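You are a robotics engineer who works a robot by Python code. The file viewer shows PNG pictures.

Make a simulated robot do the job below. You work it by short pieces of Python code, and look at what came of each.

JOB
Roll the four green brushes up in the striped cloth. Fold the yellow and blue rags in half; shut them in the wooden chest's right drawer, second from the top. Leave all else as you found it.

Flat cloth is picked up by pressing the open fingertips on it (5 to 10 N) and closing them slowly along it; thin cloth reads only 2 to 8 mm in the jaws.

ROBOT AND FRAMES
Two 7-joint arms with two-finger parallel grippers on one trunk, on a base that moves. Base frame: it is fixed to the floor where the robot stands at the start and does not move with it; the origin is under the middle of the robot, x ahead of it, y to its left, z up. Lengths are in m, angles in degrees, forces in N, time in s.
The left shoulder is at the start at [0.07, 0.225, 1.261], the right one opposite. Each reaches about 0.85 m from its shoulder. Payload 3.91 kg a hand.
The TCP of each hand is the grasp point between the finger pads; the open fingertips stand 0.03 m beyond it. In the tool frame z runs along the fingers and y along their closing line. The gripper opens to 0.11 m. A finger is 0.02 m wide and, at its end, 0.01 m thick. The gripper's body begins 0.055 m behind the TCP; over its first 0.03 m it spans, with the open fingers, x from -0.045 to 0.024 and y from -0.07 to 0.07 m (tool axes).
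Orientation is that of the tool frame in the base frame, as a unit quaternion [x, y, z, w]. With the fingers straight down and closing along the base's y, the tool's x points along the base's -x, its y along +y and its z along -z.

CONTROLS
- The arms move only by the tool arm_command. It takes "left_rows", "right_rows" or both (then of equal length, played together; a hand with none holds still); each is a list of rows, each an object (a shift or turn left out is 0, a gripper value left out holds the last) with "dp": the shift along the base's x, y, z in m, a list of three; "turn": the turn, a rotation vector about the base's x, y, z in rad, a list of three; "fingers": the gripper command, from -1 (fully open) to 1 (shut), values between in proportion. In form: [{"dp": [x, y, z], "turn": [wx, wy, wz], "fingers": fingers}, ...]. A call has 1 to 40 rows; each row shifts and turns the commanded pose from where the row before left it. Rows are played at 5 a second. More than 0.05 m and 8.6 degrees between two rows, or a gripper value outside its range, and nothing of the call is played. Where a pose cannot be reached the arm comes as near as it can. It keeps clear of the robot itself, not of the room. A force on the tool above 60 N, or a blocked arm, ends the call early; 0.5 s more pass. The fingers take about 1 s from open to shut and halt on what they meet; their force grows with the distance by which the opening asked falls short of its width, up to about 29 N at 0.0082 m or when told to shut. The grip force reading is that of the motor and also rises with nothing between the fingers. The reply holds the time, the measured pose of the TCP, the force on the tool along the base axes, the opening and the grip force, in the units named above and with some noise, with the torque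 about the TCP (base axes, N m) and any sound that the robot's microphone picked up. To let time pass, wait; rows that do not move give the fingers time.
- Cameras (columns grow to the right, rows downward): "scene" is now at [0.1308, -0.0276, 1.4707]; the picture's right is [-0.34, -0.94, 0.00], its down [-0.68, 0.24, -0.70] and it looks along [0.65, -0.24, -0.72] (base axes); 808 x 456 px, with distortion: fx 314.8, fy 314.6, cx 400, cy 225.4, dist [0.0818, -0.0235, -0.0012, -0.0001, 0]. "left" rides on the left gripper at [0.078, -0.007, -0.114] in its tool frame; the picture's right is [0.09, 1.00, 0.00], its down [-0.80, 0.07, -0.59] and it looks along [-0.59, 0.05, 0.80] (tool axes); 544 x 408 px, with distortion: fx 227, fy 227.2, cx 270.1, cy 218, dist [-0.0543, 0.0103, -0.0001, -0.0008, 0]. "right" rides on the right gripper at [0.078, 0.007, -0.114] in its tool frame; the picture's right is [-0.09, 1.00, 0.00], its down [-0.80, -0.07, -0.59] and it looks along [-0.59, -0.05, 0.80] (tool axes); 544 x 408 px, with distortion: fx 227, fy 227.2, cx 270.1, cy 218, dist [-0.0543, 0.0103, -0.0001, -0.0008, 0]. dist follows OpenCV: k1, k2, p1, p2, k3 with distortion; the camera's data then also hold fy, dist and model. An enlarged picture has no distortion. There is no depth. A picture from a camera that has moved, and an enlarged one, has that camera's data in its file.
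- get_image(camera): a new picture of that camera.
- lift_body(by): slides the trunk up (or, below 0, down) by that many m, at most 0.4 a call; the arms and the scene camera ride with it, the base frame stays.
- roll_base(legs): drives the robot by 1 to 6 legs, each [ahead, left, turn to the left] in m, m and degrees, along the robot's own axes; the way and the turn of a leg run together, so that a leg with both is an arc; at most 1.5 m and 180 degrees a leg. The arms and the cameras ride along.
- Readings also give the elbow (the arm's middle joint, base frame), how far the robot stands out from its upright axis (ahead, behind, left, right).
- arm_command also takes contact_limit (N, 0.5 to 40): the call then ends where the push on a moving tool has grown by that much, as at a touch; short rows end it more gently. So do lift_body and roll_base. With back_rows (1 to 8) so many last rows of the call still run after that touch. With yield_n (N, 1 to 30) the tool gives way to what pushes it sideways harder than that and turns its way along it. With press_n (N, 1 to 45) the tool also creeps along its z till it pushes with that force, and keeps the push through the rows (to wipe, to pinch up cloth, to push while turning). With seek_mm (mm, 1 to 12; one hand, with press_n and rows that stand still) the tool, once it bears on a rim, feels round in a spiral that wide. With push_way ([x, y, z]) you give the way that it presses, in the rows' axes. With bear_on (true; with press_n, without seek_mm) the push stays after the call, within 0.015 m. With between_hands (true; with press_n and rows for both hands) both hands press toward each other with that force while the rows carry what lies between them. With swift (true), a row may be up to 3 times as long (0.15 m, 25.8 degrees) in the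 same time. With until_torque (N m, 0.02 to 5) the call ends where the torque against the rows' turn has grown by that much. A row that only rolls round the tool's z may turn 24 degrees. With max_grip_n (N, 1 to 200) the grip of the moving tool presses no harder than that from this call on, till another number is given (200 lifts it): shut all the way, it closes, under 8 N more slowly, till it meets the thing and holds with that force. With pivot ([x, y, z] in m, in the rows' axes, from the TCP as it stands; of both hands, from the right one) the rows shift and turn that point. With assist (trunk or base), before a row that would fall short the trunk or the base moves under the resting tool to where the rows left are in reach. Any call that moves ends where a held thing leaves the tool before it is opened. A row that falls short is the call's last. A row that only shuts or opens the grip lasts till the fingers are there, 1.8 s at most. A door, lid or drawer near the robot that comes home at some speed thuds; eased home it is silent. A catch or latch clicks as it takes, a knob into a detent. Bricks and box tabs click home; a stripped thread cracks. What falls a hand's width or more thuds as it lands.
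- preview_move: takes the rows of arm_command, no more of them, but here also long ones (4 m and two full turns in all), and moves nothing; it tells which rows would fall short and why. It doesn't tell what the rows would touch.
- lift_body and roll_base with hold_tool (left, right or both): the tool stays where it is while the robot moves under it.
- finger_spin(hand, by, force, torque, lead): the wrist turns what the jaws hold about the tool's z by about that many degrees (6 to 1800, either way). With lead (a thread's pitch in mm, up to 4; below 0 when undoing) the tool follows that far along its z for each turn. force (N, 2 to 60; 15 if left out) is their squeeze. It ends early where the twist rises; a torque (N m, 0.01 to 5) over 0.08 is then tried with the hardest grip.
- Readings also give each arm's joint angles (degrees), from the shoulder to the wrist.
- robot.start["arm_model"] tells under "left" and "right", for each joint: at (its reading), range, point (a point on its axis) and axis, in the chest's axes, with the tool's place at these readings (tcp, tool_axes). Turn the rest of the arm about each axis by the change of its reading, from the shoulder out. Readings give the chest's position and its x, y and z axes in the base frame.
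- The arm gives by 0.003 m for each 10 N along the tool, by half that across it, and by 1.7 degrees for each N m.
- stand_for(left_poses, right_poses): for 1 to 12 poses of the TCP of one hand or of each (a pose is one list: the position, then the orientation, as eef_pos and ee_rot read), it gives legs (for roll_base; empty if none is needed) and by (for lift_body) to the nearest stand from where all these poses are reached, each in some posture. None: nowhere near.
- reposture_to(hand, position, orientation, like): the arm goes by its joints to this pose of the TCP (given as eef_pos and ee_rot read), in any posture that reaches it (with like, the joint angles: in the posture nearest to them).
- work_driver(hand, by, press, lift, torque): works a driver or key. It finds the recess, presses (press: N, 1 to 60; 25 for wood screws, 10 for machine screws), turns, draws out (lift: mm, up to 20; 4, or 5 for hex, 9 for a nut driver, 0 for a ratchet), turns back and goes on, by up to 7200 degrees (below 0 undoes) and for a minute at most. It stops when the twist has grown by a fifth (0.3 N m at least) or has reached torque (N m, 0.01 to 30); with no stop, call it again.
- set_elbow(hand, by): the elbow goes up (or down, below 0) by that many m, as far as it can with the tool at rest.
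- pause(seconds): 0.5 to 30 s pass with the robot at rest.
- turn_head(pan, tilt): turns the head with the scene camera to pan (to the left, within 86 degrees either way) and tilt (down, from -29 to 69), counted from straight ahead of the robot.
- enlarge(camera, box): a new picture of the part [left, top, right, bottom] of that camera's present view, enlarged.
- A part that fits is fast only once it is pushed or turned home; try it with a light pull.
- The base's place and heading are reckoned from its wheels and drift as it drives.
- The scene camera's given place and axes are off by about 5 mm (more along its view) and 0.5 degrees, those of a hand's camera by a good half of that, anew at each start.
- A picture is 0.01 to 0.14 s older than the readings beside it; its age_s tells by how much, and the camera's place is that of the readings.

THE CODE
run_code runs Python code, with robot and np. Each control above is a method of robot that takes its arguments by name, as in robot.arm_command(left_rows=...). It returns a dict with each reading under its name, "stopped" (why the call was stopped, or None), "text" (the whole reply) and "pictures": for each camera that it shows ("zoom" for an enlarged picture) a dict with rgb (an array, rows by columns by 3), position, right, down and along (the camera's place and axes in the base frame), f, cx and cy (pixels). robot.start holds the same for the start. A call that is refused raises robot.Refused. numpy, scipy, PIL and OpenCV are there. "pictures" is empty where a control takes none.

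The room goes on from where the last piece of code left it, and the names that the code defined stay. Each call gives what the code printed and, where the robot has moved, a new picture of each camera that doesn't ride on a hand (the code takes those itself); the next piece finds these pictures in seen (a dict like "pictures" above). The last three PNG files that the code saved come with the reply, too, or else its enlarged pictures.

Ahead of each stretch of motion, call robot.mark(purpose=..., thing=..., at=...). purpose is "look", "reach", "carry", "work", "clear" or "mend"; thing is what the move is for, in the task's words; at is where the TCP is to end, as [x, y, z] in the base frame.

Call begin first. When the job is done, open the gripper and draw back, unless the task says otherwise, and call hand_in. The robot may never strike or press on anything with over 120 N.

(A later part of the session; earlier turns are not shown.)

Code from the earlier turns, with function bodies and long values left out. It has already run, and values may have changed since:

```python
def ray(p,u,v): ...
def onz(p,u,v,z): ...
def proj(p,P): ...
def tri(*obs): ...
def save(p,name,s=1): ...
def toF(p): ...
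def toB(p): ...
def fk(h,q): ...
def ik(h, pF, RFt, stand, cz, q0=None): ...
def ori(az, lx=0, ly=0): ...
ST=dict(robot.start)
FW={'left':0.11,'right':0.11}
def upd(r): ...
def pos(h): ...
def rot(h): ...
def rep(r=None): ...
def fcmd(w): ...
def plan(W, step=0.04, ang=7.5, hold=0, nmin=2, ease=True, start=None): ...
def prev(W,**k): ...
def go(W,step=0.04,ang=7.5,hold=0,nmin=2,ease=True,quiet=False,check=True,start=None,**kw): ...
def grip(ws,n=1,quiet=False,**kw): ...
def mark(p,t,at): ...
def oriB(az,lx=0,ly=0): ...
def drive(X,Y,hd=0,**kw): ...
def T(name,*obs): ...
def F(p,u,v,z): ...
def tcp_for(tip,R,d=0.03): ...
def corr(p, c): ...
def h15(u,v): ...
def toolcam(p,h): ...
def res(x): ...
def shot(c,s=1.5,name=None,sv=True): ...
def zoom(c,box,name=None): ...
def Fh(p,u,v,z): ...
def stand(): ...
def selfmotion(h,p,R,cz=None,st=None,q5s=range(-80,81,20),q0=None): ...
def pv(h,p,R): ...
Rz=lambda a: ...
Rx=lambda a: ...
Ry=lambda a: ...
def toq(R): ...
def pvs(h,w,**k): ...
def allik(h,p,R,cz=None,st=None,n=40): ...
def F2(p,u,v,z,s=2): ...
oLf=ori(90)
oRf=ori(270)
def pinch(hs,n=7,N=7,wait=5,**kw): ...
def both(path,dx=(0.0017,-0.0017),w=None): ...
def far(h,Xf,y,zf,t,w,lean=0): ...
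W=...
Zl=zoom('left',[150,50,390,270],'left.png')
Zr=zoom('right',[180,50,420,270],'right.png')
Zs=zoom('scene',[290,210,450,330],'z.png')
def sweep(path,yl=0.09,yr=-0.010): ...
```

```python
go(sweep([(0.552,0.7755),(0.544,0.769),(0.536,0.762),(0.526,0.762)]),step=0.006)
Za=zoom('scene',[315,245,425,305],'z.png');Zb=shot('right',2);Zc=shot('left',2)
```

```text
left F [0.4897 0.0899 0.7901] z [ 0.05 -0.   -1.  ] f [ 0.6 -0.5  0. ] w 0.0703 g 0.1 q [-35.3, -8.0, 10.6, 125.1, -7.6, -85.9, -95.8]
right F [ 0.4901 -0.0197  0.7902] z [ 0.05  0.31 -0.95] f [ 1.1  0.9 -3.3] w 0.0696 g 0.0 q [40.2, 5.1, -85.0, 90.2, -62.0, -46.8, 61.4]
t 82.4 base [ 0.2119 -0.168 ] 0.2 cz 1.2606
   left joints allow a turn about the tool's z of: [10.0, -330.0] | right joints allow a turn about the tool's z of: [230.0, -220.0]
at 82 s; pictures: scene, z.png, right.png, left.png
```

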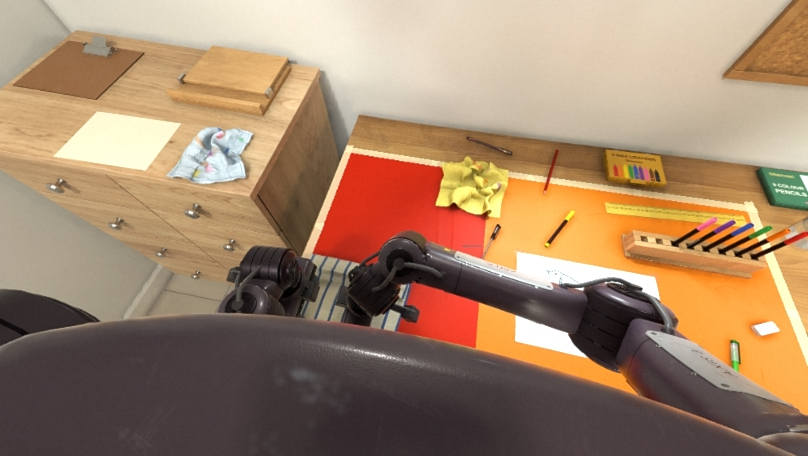

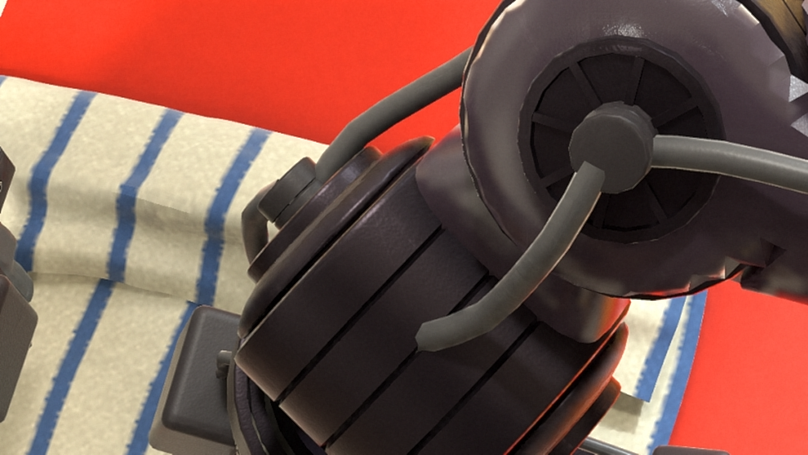

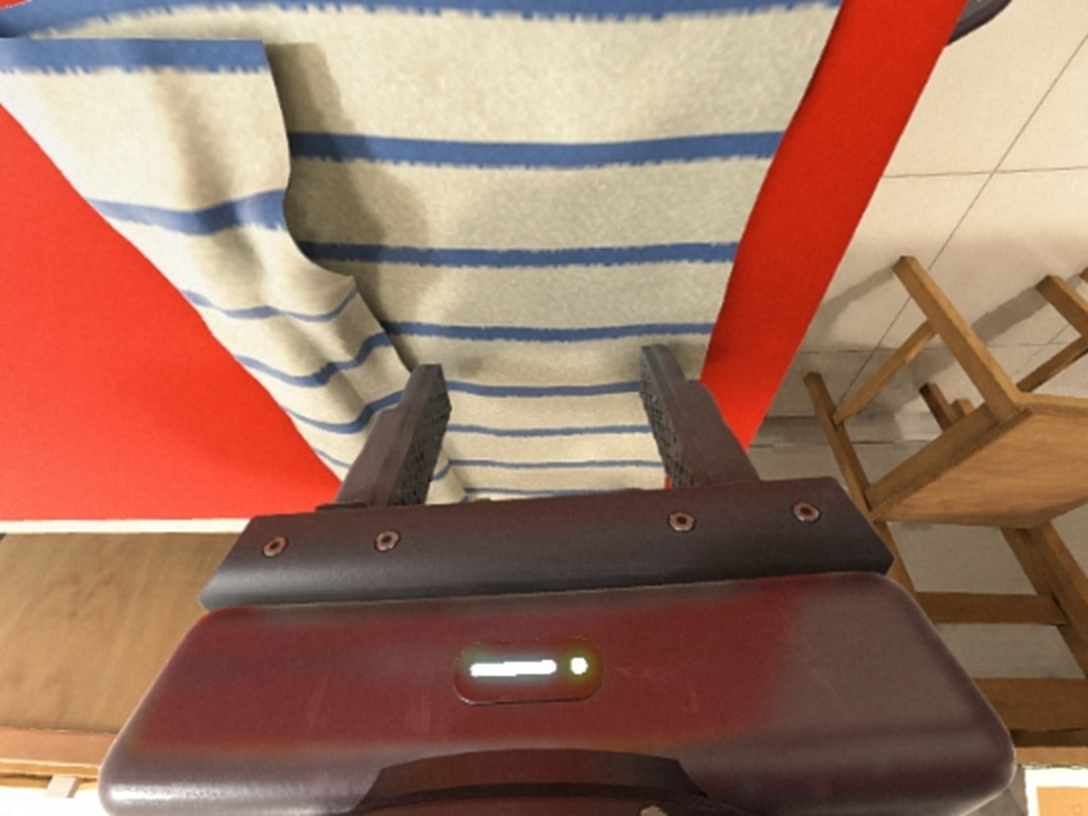

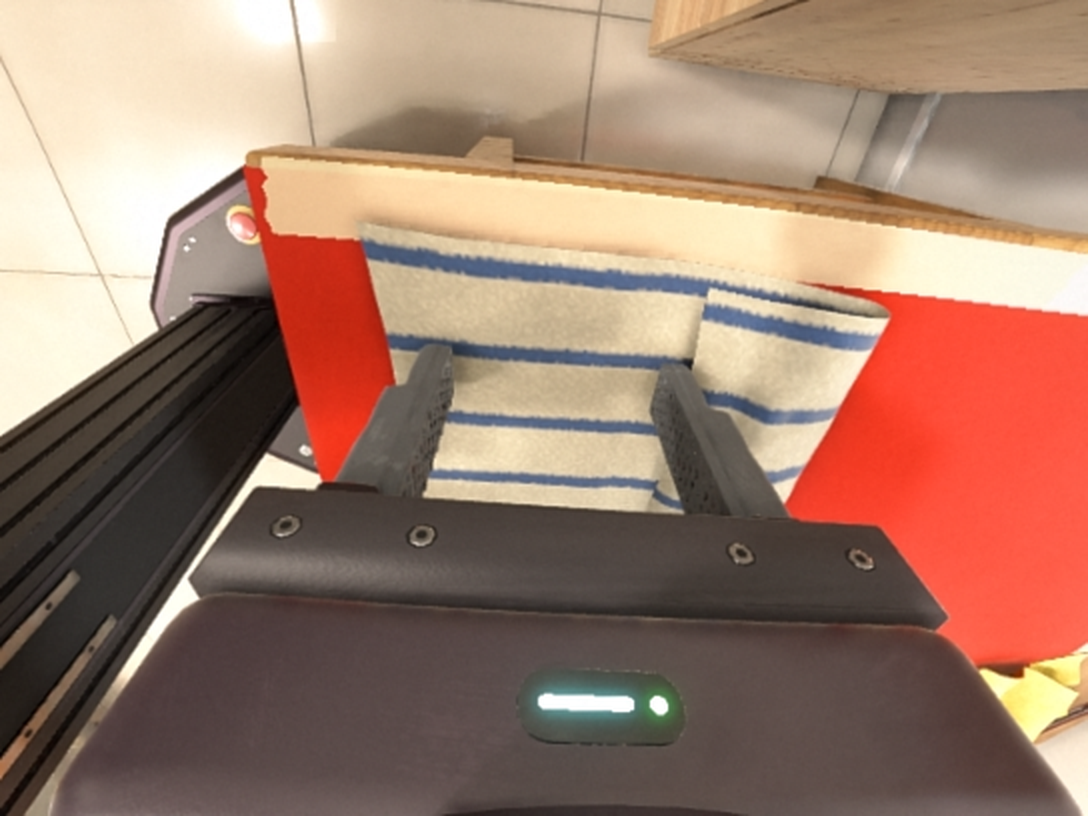

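```python
print('near edge L',[F2(Zc,u,v,0.752).round(4) for u,v in ((361,225),(380,300),(392,380))])
print('near edge R',[F2(Zb,u,v,0.752).round(4) for u,v in ((840,0),(785,130),(738,245),(716,325),(703,375))])
print('flap edge',[F2(Zb,u,v,0.754).round(4) for u,v in ((355,280),(388,335),(410,370))],[F2(Zc,u,v,0.754).round(4) for u,v in ((708,290),(693,365),(655,485))],[F(Za,u,v,0.754).round(4) for u,v in ((110,280),(198,303))])
W={'left':[far('left',0.534,0.08,0.774,3,0.05),far('left',0.546,0.068,0.776,2,0.035),far('left',0.5485,0.068,0.766,0,0.03),far('left',0.5495,0.068,0.7555,0,0.03)],
   'right':[far('right',0.534,-0.03,0.778,3,0.05,12),far('right',0.546,-0.060,0.778,2,0.035,4),far('right',0.5485,-0.062,0.766,0,0.03,0),far('right',0.5495,-0.062,0.7555,0,0.03,0)]}
go(W,step=[0.015,0.015,0.007,0.005])
Za=zoom('scene',[315,245,425,305],'z.png');Zb=shot('right',2);Zc=shot('left',2)
```

```text
near edge L [array([0.4289, 0.1336, 0.752 ]), array([0.4321, 0.1108, 0.752 ]), array([0.4331, 0.0808, 0.752 ])]
near edge R [array([ 0.4227, -0.1077,  0.752 ]), array([ 0.4261, -0.084 ,  0.752 ]), array([ 0.43  , -0.0534,  0.752 ]), array([ 0.43  , -0.0228,  0.752 ]), array([0.4295, 0.0025, 0.752 ])]
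flap edge [array([ 0.5471, -0.0515,  0.754 ]), array([ 0.5448, -0.0283,  0.754 ]), array([ 0.5426, -0.0103,  0.754 ])] [array([0.5391, 0.1229, 0.754 ]), array([0.5421, 0.0953, 0.754 ]), array([0.5425, 0.0357, 0.754 ])] [array([0.5466, 0.0581, 0.754 ]), array([0.5453, 0.0288, 0.754 ])]
left F [0.5344 0.0685 0.7858] z [-0. -0. -1.] f [1.2 0.5 1. ] w 0.0304 g 0.1 q [-25.1, -2.5, 4.4, 118.0, -6.0, -92.8, -89.2]
right F [ 0.5336 -0.0613  0.7857] z [-0.  0. -1.] f [ 3.  -1.9  0. ] w 0.0297 g 0.0 q [58.4, -5.3, -96.9, 76.4, -78.1, -29.5, 80.5]
t 84.7 base [ 0.2119 -0.168 ] 0.2 cz 1.2591
   left joints allow a turn about the tool's z of: [100.0, -310.0] | right joints allow a turn about the tool's z of: [90.0, -210.0]
at 85 s; pictures: scene, z.png, right.png, left.png
```

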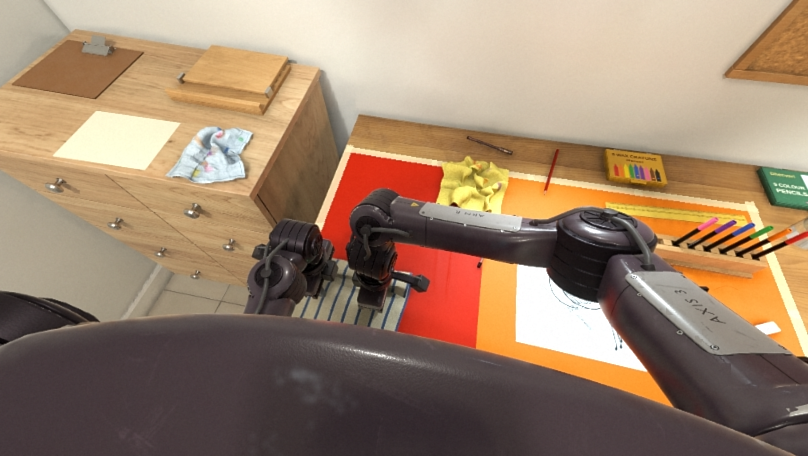

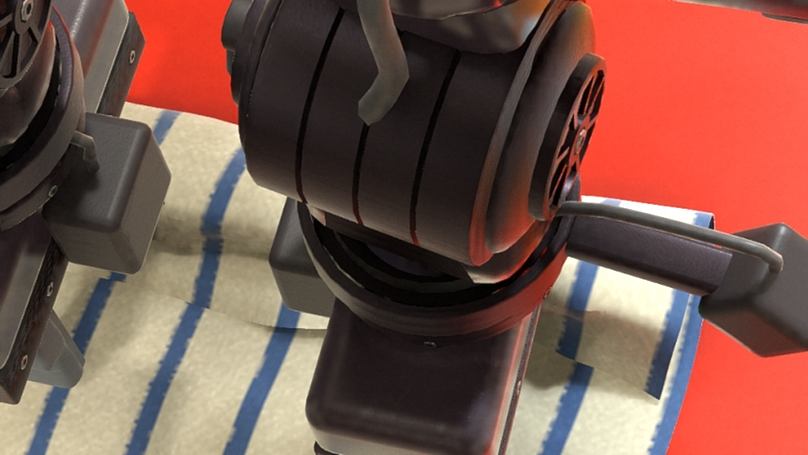

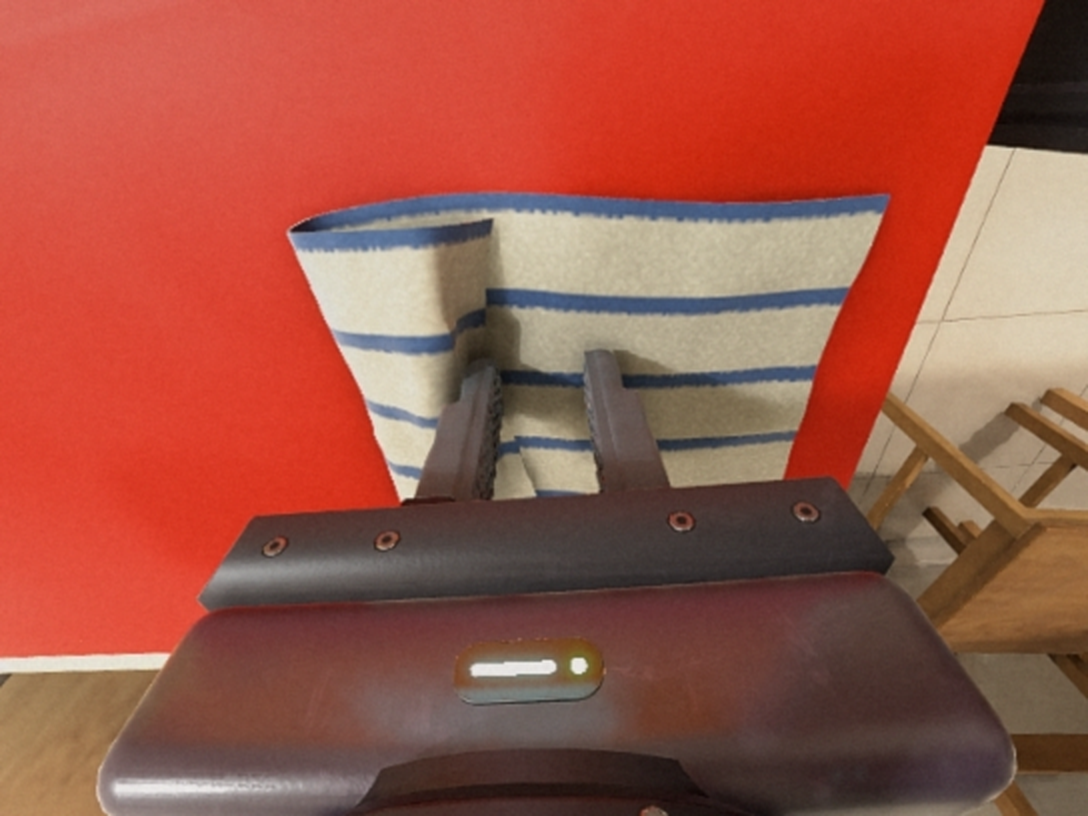

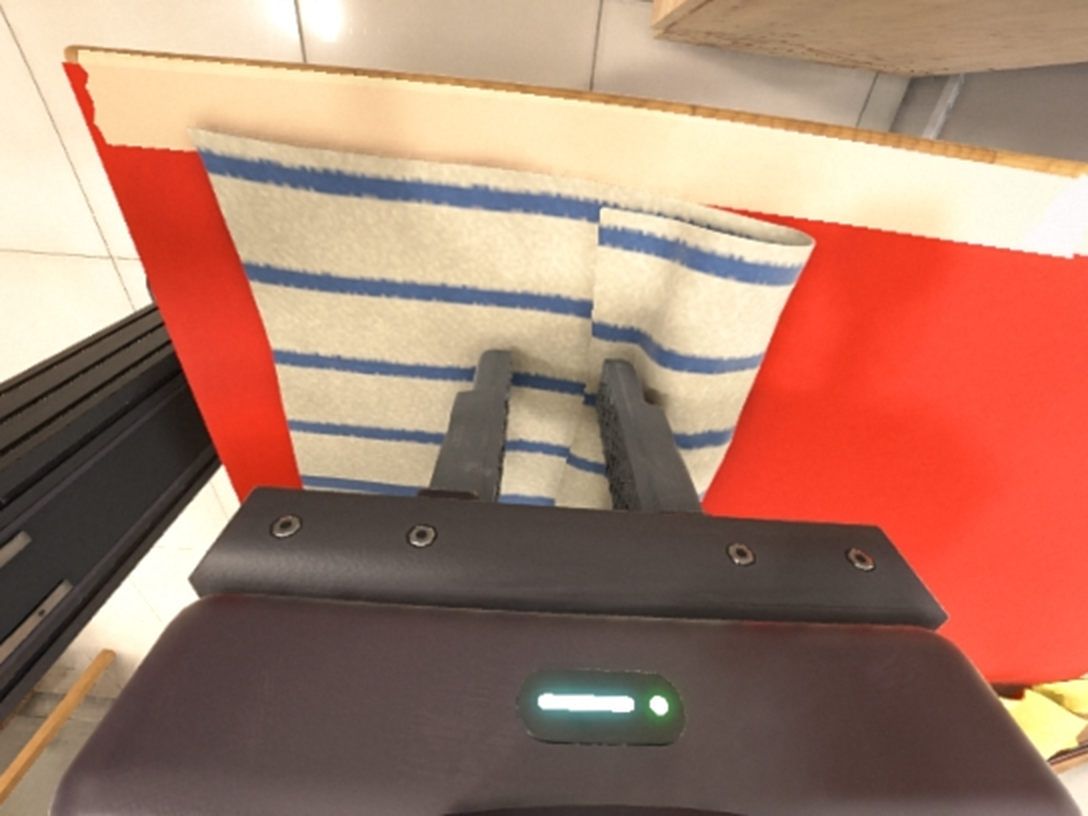

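```python
eL=F2(Zc,273,350,0.752);eR=F2(Zb,818,355,0.752);print(eL,eR,F2(Zc,280,385,0.752),F2(Zb,812,385,0.752))
xL=0.4335+0.004+0.015;xR=0.429+0.004+0.015
mark('reach','striped cloth',[xR,-0.062,0.781])
W={'left':[([0.529,0.068,0.799],oLf),([0.49,0.068,0.806],oLf),([xL+0.003,0.068,0.797],oLf),([xL,0.068,0.784],oLf)],
   'right':[([0.529,-0.062,0.799],oRf),([0.49,-0.062,0.806],oRf),([xR+0.003,-0.062,0.797],oRf),([xR,-0.062,0.784],oRf)]}
go(W,step=[0.01,0.025,0.025,0.007])
Za=zoom('scene',[315,245,425,305],'z.png');Zb=shot('right',2);Zc=shot('left',2)
```

```text
[0.4351 0.0683 0.752 ] [ 0.4311 -0.0587  0.752 ] [0.4341 0.054  0.752 ] [ 0.4301 -0.0457  0.752 ]
left F [0.4523 0.068  0.7838] z [-0.01  0.01 -1.  ] f [-0.4 -0.4  1.5] w 0.0304 g 0.2 q [-42.1, -2.7, 4.3, 127.4, -6.6, -85.3, -88.5]
right F [ 0.4483 -0.0623  0.7841] z [-0.  0. -1.] f [ 1.2 -2.   0.7] w 0.0297 g 0.0 q [64.6, -10.2, -111.7, 89.0, -72.4, -24.7, 100.1]
t 86.8 base [ 0.2119 -0.168 ] 0.2 cz 1.2604
   left joints allow a turn about the tool's z of: [100.0, -180.0] | right joints allow a turn about the tool's z of: [80.0, -110.0]
at 87 s; pictures: scene, z.png, right.png, left.png
```

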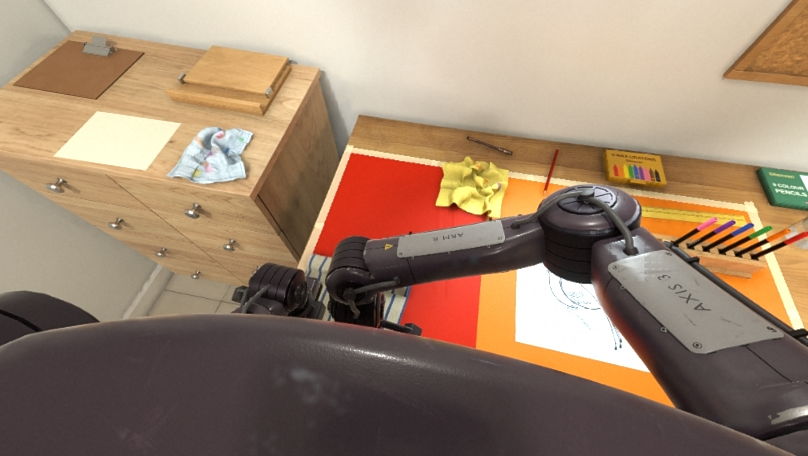

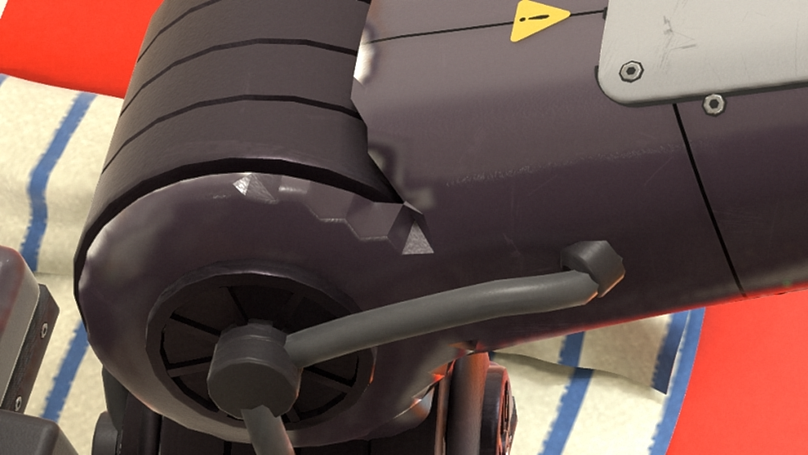

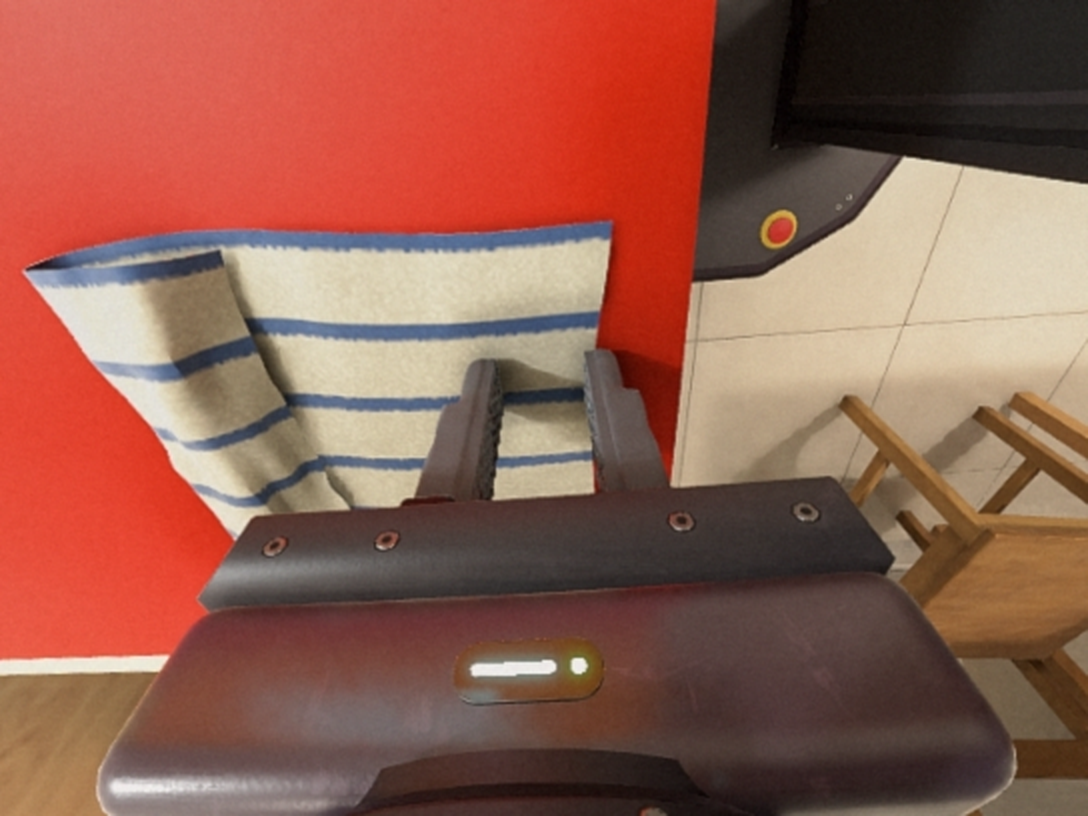

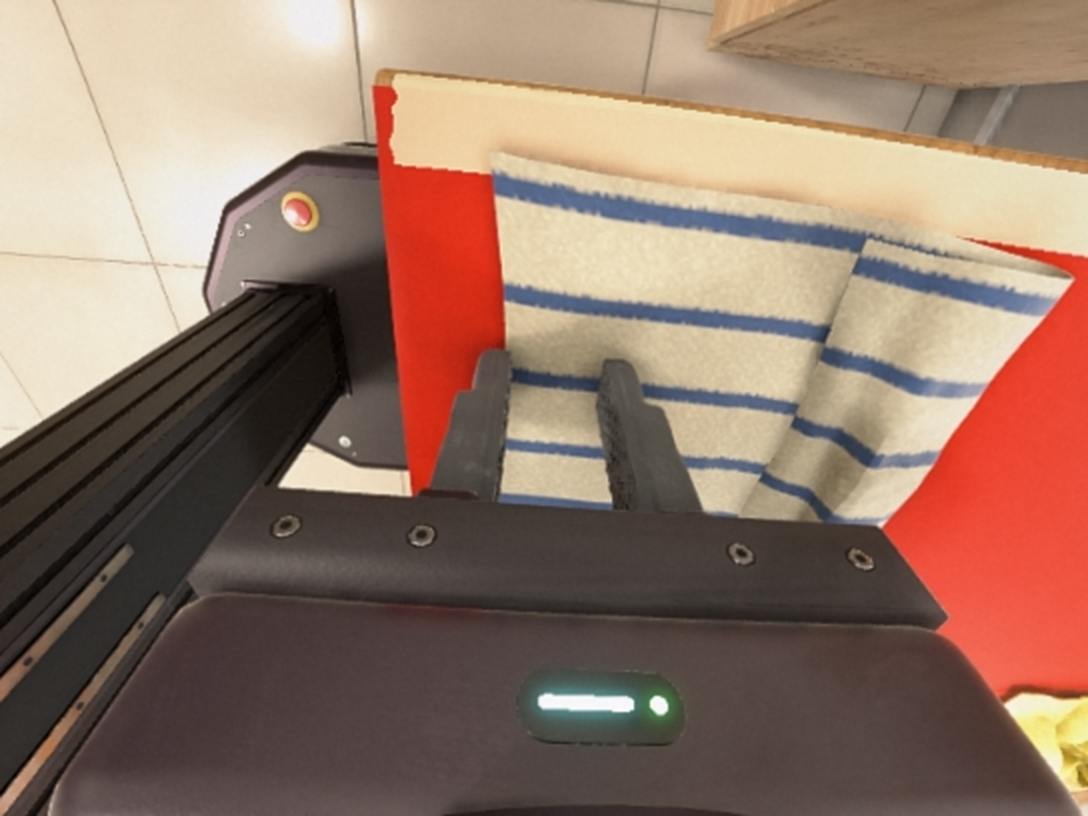

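```python
print(F2(Zc,505,345,0.752),F2(Zb,596,345,0.752))
def pinch(hs,n=7,N=7,wait=3,dp0=None,**kw):
    rows={}
    for h in hs:
        w0=ST[h+'_width'];d=[0,0,0] if dp0 is None else toB(dp0[h]).tolist()
        rows[h+'_rows']=[{'dp':d}]+[{'dp':[0,0,0]}]*wait+[{'fingers':fcmd(w0*(1-(i+1)/n))} for i in range(n)]+[{'fingers':1}]*2
        FW[h]=0
    r=upd(robot.arm_command(**rows,press_n=N,max_grip_n=200,**kw));rep(r);return r
r=pinch(['left','right'],dp0={'left':[0.0012,0,0],'right':[0.0008,0,0]},wait=4)
Zb=shot('right',2);Zc=shot('left',2)
```

```text
[0.4341 0.0779 0.752 ] [ 0.428  -0.0722  0.752 ]
left F [0.4535 0.0678 0.7814] z [-0. -0. -1.] f [-1.3 -1.6  6.4] w 0.0059 g 17.6 q [-41.7, -3.3, 4.8, 126.8, -7.0, -85.1, -89.1]
right F [ 0.4488 -0.0621  0.7812] z [-0.  0. -1.] f [-0.6 -1.8  6.6] w 0.0059 g 18.5 q [64.3, -10.3, -111.9, 88.2, -72.0, -24.6, 99.5]
t 90.1 base [ 0.2118 -0.168 ] 0.2 cz 1.2604
   left joints allow a turn about the tool's z of: [120.0, -170.0] | right joints allow a turn about the tool's z of: [80.0, -100.0]
at 90 s; pictures: scene, right.png, left.png
```

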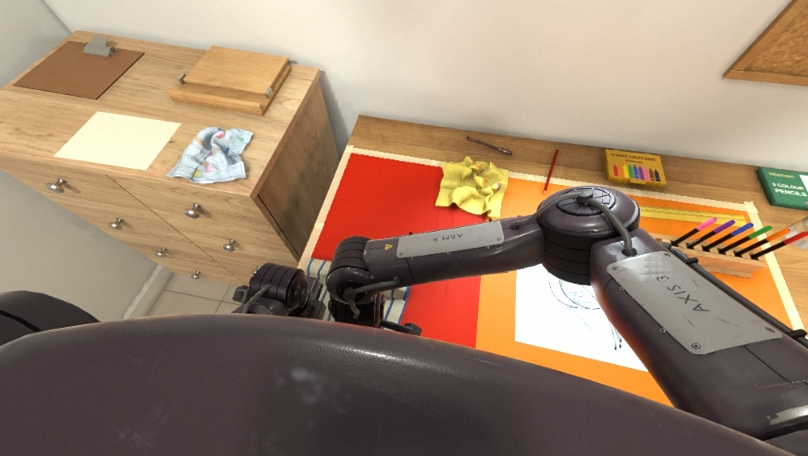

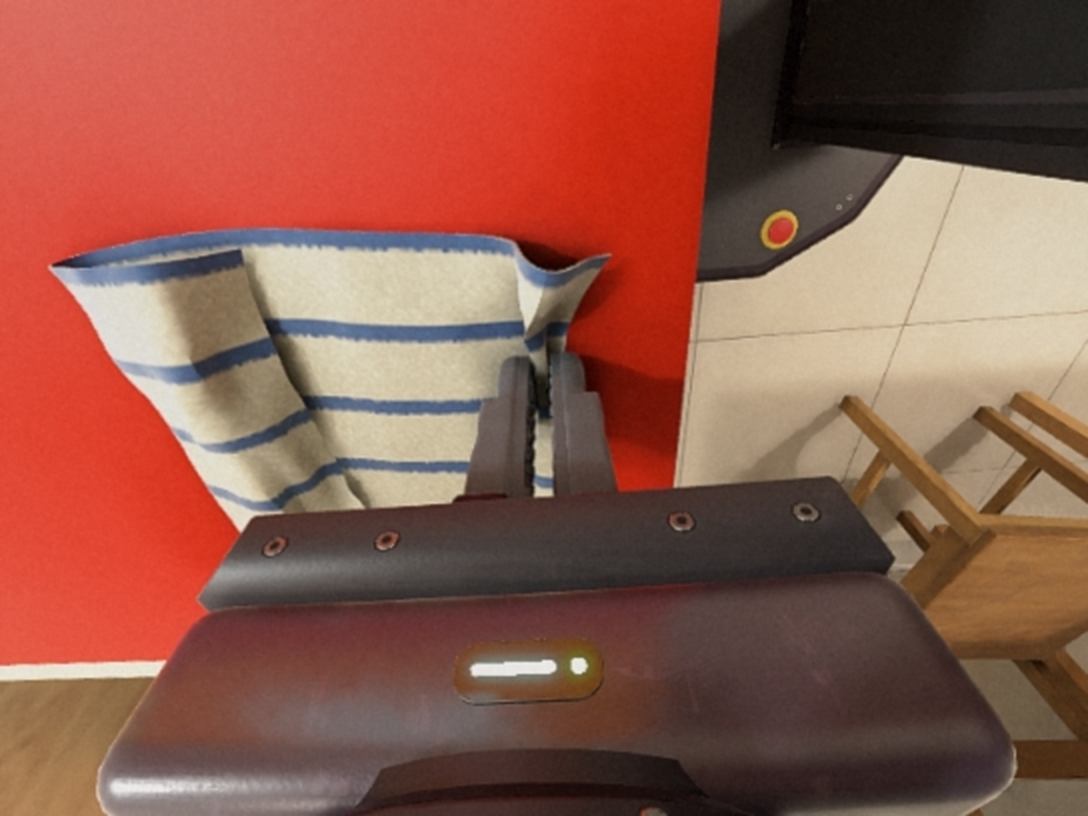

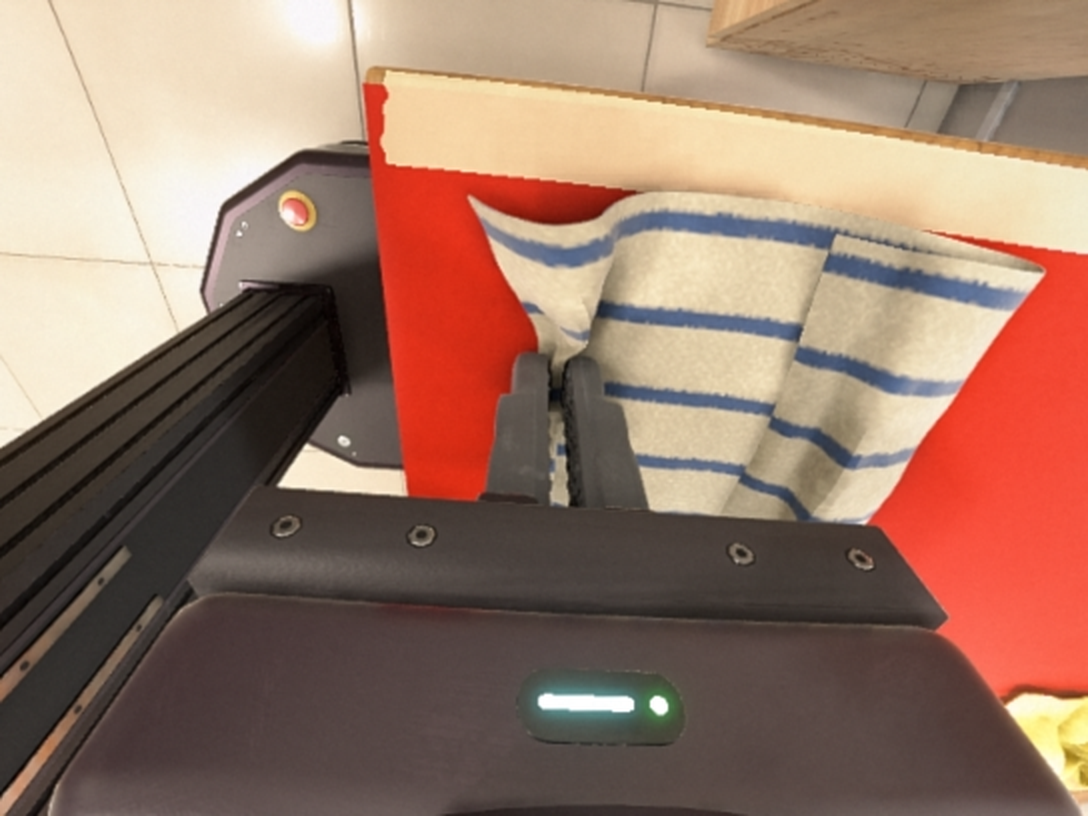

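```python
dxs=(0.0023,-0.0023)
mark('work','striped cloth',[0.62,-0.062,0.79])
W=both([(0.453,0.764,0),(0.463,0.786,0),(0.486,0.819,0),(0.52,0.840,0),(0.552,0.845,0)],dx=dxs)
go(W,step=0.016)
Za=zoom('scene',[290,210,450,330],'z.png');Zb=shot('right',2);Zc=shot('left',2)
for t in (0,-10,-15,-20):
    print(t,end=' ');prev(both([(0.59,0.835,t*0.3),(0.614,0.81,t*0.7),(0.623,0.776,t),(0.62,0.759,t)],dx=dxs),step=0.016)
```

```text
left F [0.5541 0.0685 0.8734] z [ 0.  0. -1.] f [ 1.3 -0.1 -0.4] w 0.0046 g 29.2 q [-18.8, -3.6, 4.8, 127.4, -6.4, -108.0, -89.3]
right F [ 0.5501 -0.0622  0.8715] z [ 0.  0. -1.] f [ 0.2  1.5 -1.2] w 0.0059 g 18.3 q [84.4, -8.1, -108.5, 88.8, -72.2, -5.5, 97.1]
t 92.8 base [ 0.2119 -0.168 ] 0.2 cz 1.2605
   left joints allow a turn about the tool's z of: [40.0, -50.0] | right joints allow a turn about the tool's z of: [80.0, -150.0]
0 9 rows: every row is in reach
-10 10 rows: every row is in reach
-15 10 rows: every row is in reach
-20 10 rows: left hand would fall short: row 4, 5, 6 (row 4: joint 6 at its end (1 is at the shoulder); short by 0.004 m and 1.0 degrees; another posture of the arm reaches the last pose; with assist the robot looks for a place from which the rows are in reach)
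right hand would fall short: row 8, 9, 10 (row 8: the arm would meet the robot's body; short by 0.008 m and 1.0 degrees; the last pose is in reach with the trunk moved by -0.05 m; with assist the robot looks for a place from which the rows are in reach)
at 93 s; pictures: scene, z.png, right.png, left.png
```

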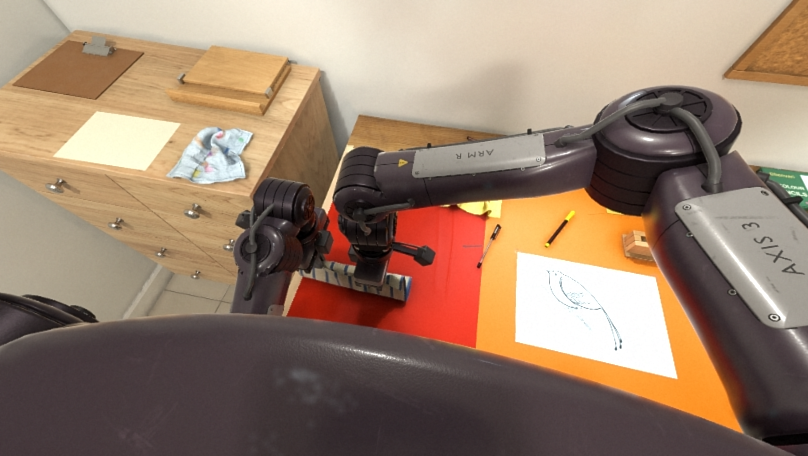

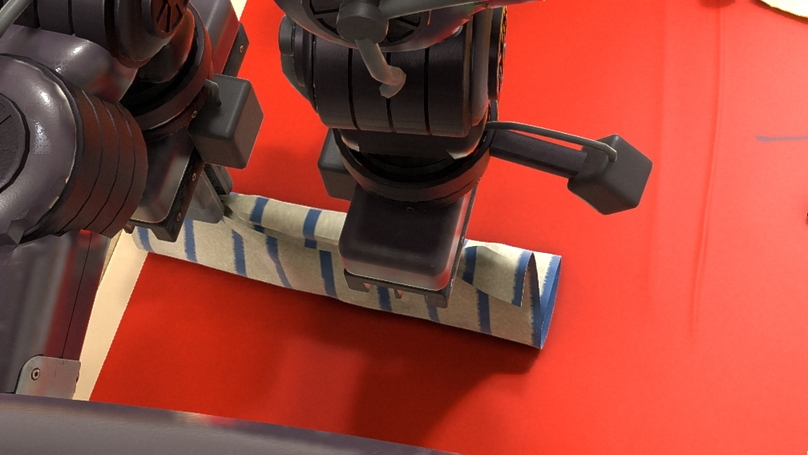

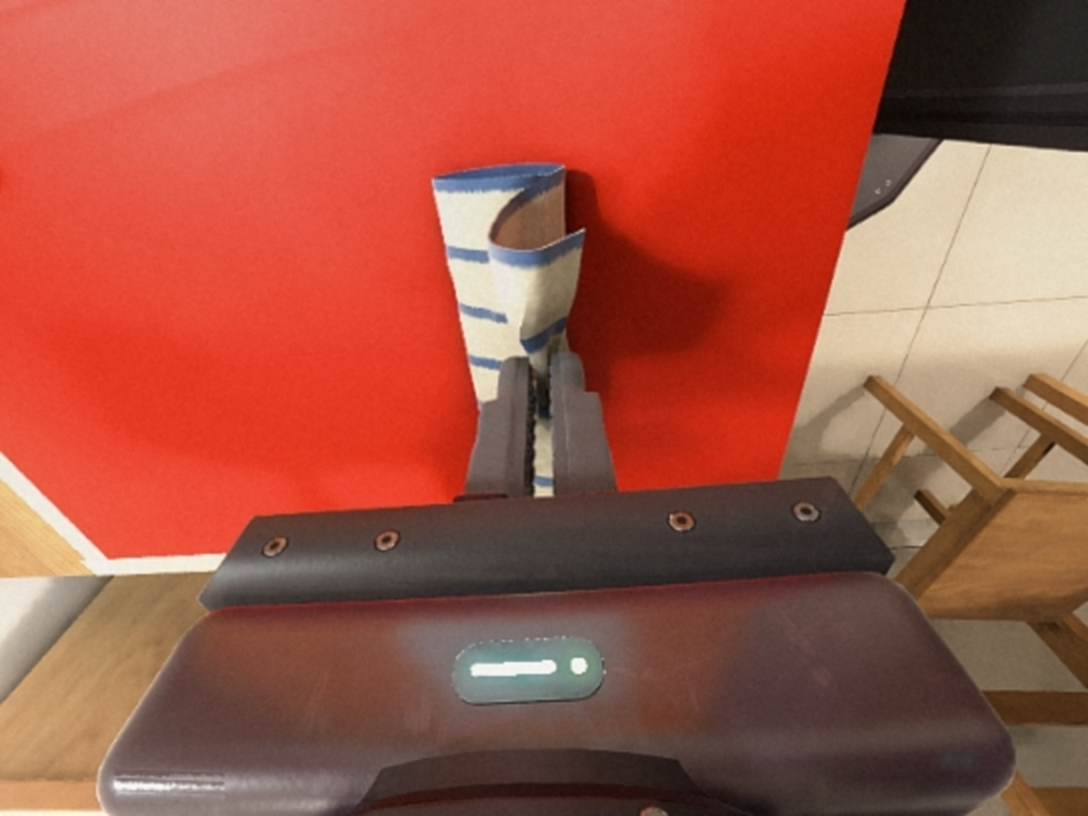

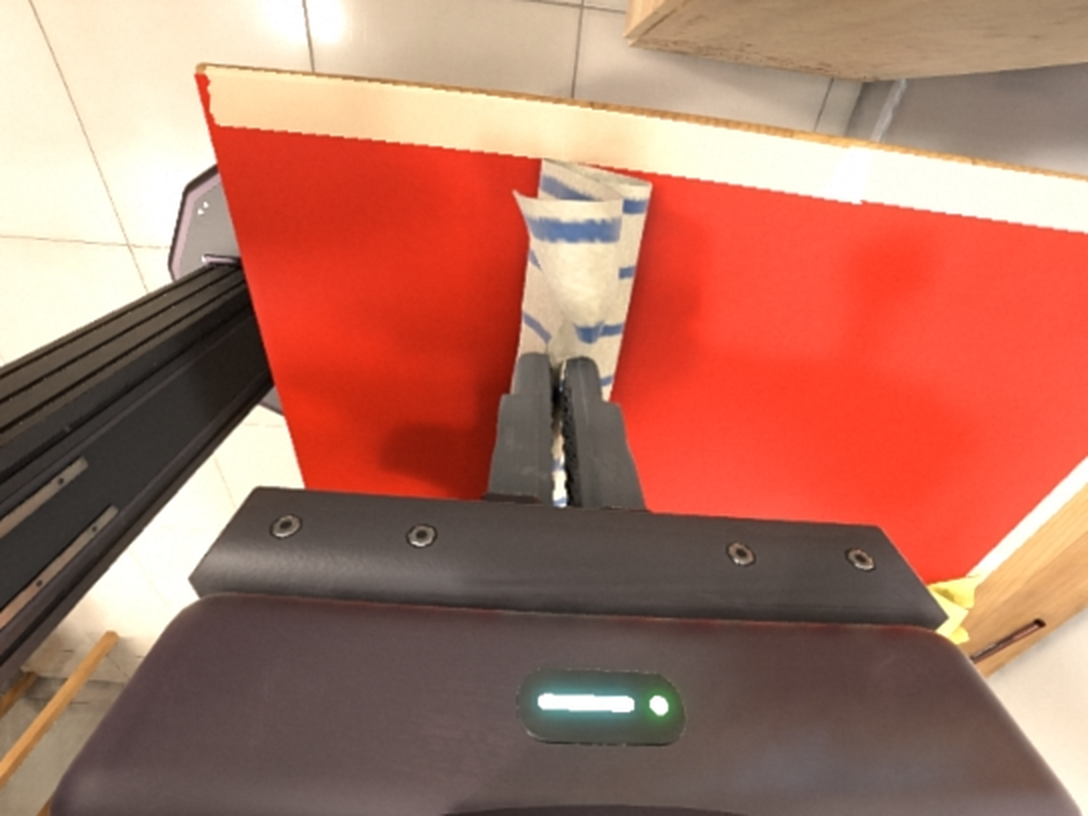

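```python
T('R near bend',(Zb,564/2,165/2),(Za,541,349));T('R far fold',(Zb,433/2,180/2),(Za,561,257))
print('near sil',[F(Za,u,v,0.757).round(4) for u,v in ((160,253),(300,290),(450,325))],'L',F2(Zc,543,160,0.757),F2(Zc,651,183,0.757))
Zr=zoom('right',[200,65,310,190],'right.png');Zl=zoom('left',[240,65,350,190],'left.png')
```

```text
R near bend [ 0.5344 -0.123   0.7722] [0.0008, 0.0008]
R far fold [ 0.5866 -0.1241  0.7848] [0.0007, 0.0007]
near sil [array([0.5475, 0.1159, 0.757 ]), array([0.5432, 0.0254, 0.757 ]), array([ 0.5414, -0.0677,  0.757 ])] L [0.5444 0.1267 0.757 ] [0.5929 0.1228 0.757 ]
at 93 s; pictures: right.png, left.png
```

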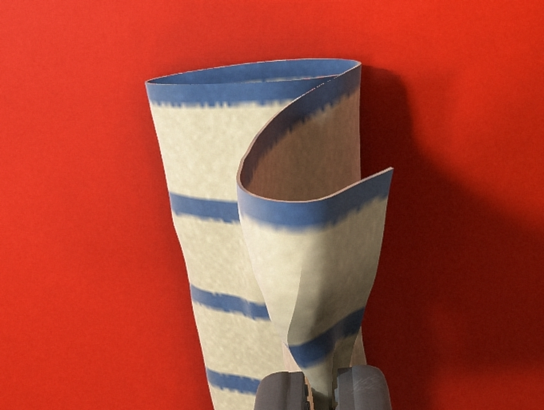

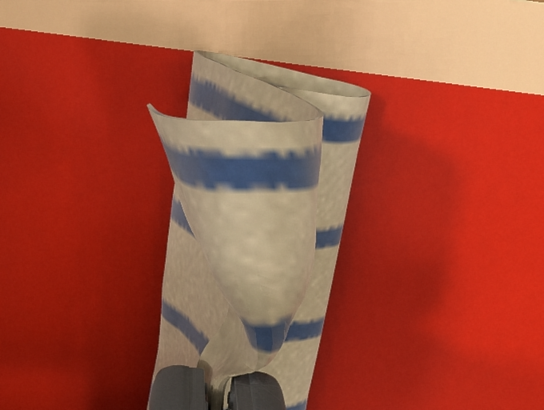

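```python
go(both([(0.588,0.834,-4),(0.612,0.809,-9),(0.620,0.776,-13),(0.617,0.758,-13)],dx=dxs),step=[0.016,0.016,0.012,0.008])
Za=zoom('scene',[290,210,450,330],'z.png');Zr=zoom('right',[180,50,420,270],'right.png');Zl=zoom('left',[150,50,390,270],'left.png')
```

```text
left F [0.626  0.0674 0.7868] z [-0.23 -0.   -0.97] f [0.3 0.6 0.7] w 0.0046 g 29.2 q [0.8, -1.1, 3.7, 94.5, -6.5, -108.2, -87.4]
right F [ 0.6218 -0.0617  0.7872] z [-0.22 -0.   -0.98] f [-0.7 -0.2 -0.2] w 0.0059 g 18.1 q [74.1, -17.2, -116.7, 49.0, -67.9, 14.0, 69.7]
t 95.7 base [ 0.2119 -0.168 ] 0.2 cz 1.2605
   left joints allow a turn about the tool's z of: [100.0, -60.0] | right joints allow a turn about the tool's z of: [120.0, -60.0]
at 96 s; pictures: scene, z.png, right.png, left.png
```

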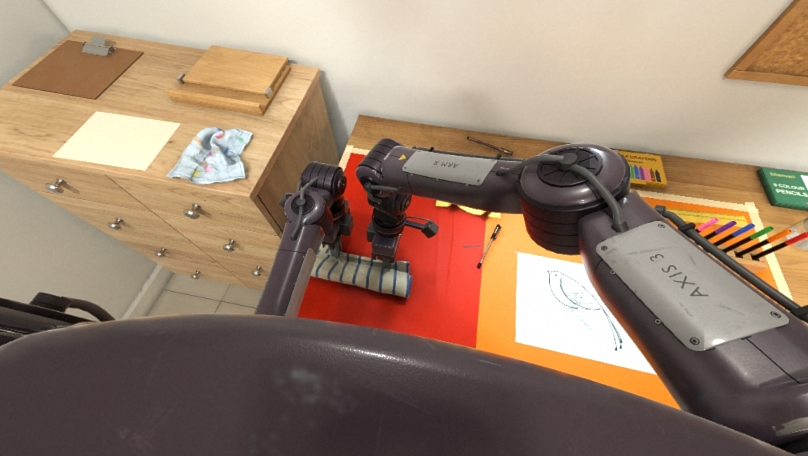

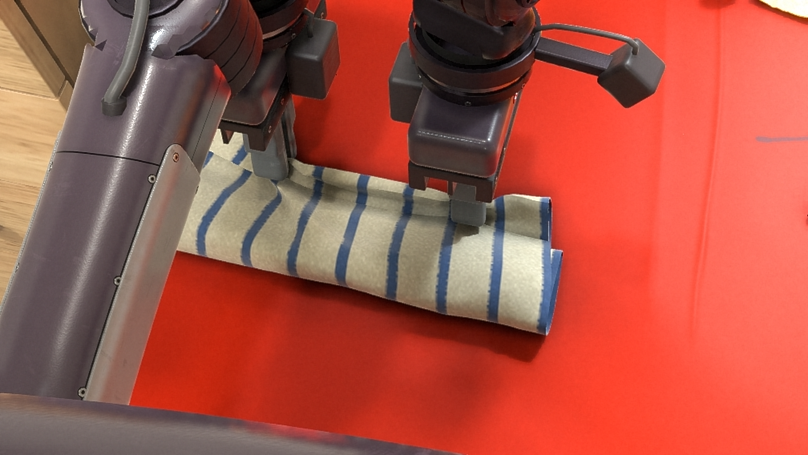

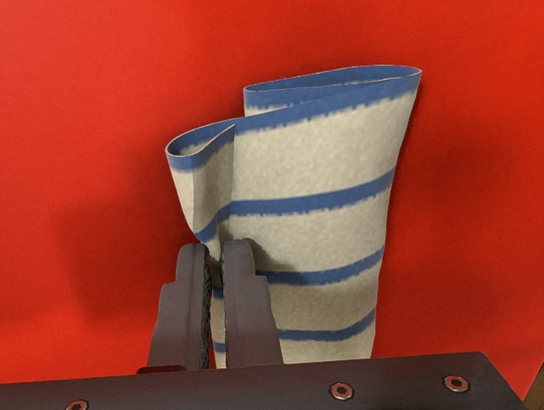

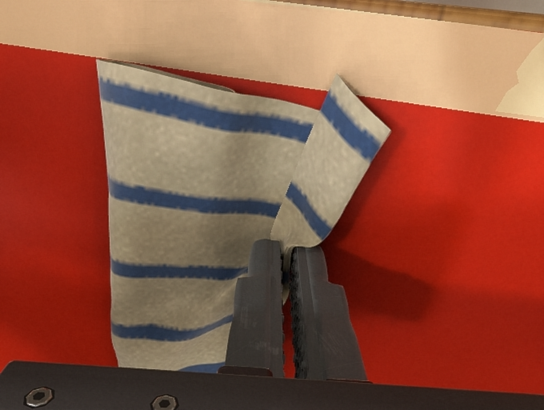

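```python
def near(h,Xn,y,zn,t,w,lean=0):
    R=Ry(-t)@(Rx(-lean)@oLf if h=='left' else Rx(lean)@oRf);a=np.radians(t)
    return (tcp_for([Xn+w/2*np.cos(a),y,zn+w/2*np.sin(a)],R),R,w)
def nb(path,dx=(0.002,-0.002)):
    return {'left':[near('left',X+dx[0],0.068,z,t,w) for X,z,t,w in path],'right':[near('right',X+dx[1],-0.062,z,t,w) for X,z,t,w in path]}
W=nb([(0.612,0.762,-8,0.016),(0.604,0.766,0,0.034),(0.602,0.759,3,0.04)])
go(W,step=0.004,ang=4,hold=1)
Za=zoom('scene',[290,210,450,330],'z.png');Zr=zoom('right',[180,50,420,270],'right.png');Zl=zoom('left',[150,50,390,270],'left.png')
```

```text
left F [0.622  0.0682 0.7899] z [ 0.05 -0.   -1.  ] f [ 0.4 -0.6  0.2] w 0.0385 g 0.0 q [-9.7, -1.5, 4.3, 106.1, -7.5, -93.5, -87.3]
right F [ 0.6188 -0.0619  0.7933] z [ 0.05  0.   -1.  ] f [ 0.6 -1.1  5.4] w 0.0409 g 0.0 q [77.8, -12.1, -117.2, 68.3, -62.3, -5.1, 82.3]
t 97.9 base [ 0.2119 -0.168 ] 0.2 cz 1.2599
   left joints allow a turn about the tool's z of: [130.0, -90.0] | right joints allow a turn about the tool's z of: [130.0, -80.0]
at 98 s; pictures: scene, z.png, right.png, left.png
```

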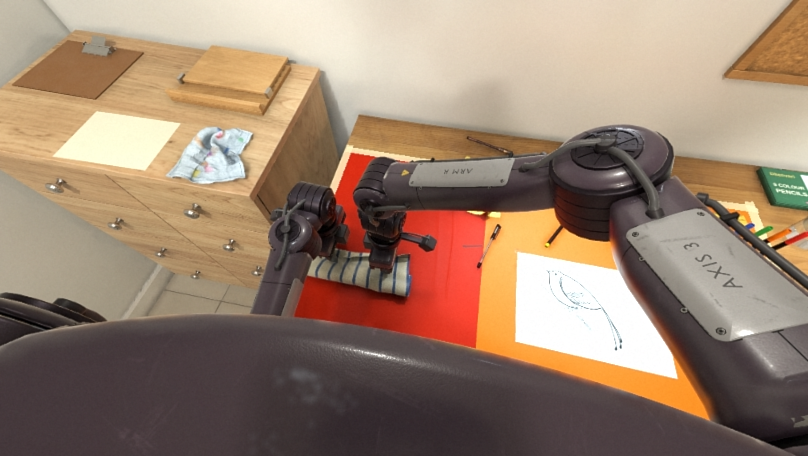

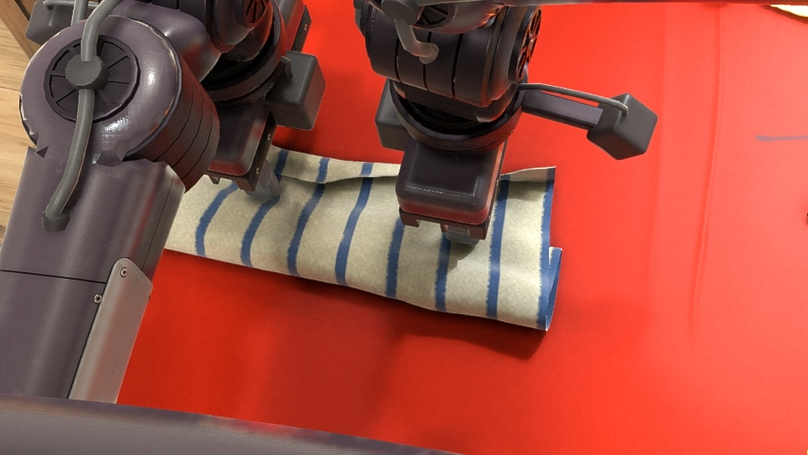

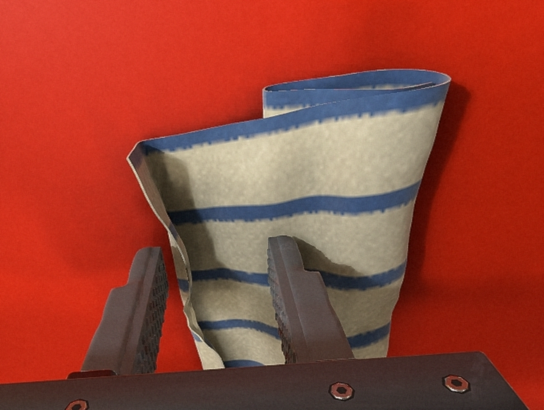

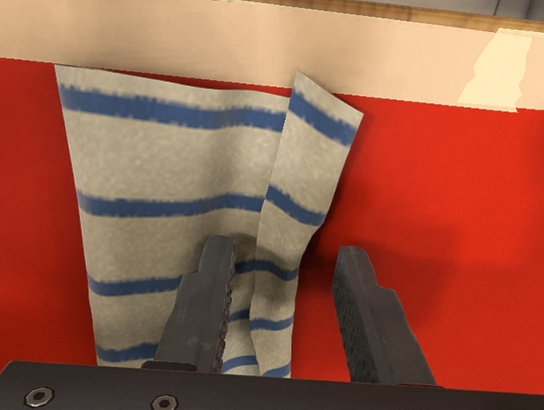

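```python
st={'right':(W['right'][-1][0],W['right'][-1][1])}
W=nb([(0.612,0.7575,3,0.04),(0.622,0.7555,3,0.04),(0.648,0.755,5,0.04),(0.662,0.758,6,0.04)])
go(W,step=0.007,start=st)
Za=zoom('scene',[290,210,450,330],'z.png');Zr=shot('right',2);Zl=shot('left',2)
```

```text
left F [0.6809 0.068  0.7899] z [ 0.11  0.01 -0.99] f [0.  0.6 0.2] w 0.0385 g 0.1 q [-0.7, 0.0, 2.9, 97.2, -7.0, -90.4, -85.6]
right F [ 0.6764 -0.0624  0.7896] z [ 0.09 -0.   -1.  ] f [-0.6 -0.4 -1.9] w 0.0413 g 0.1 q [75.9, -14.3, -116.3, 55.4, -62.0, -4.3, 72.8]
t 100.4 base [ 0.2119 -0.168 ] 0.2 cz 1.2598
   left joints allow a turn about the tool's z of: [150.0, -150.0] | right joints allow a turn about the tool's z of: [150.0, -70.0]
at 100 s; pictures: scene, z.png, right.png, left.png
```

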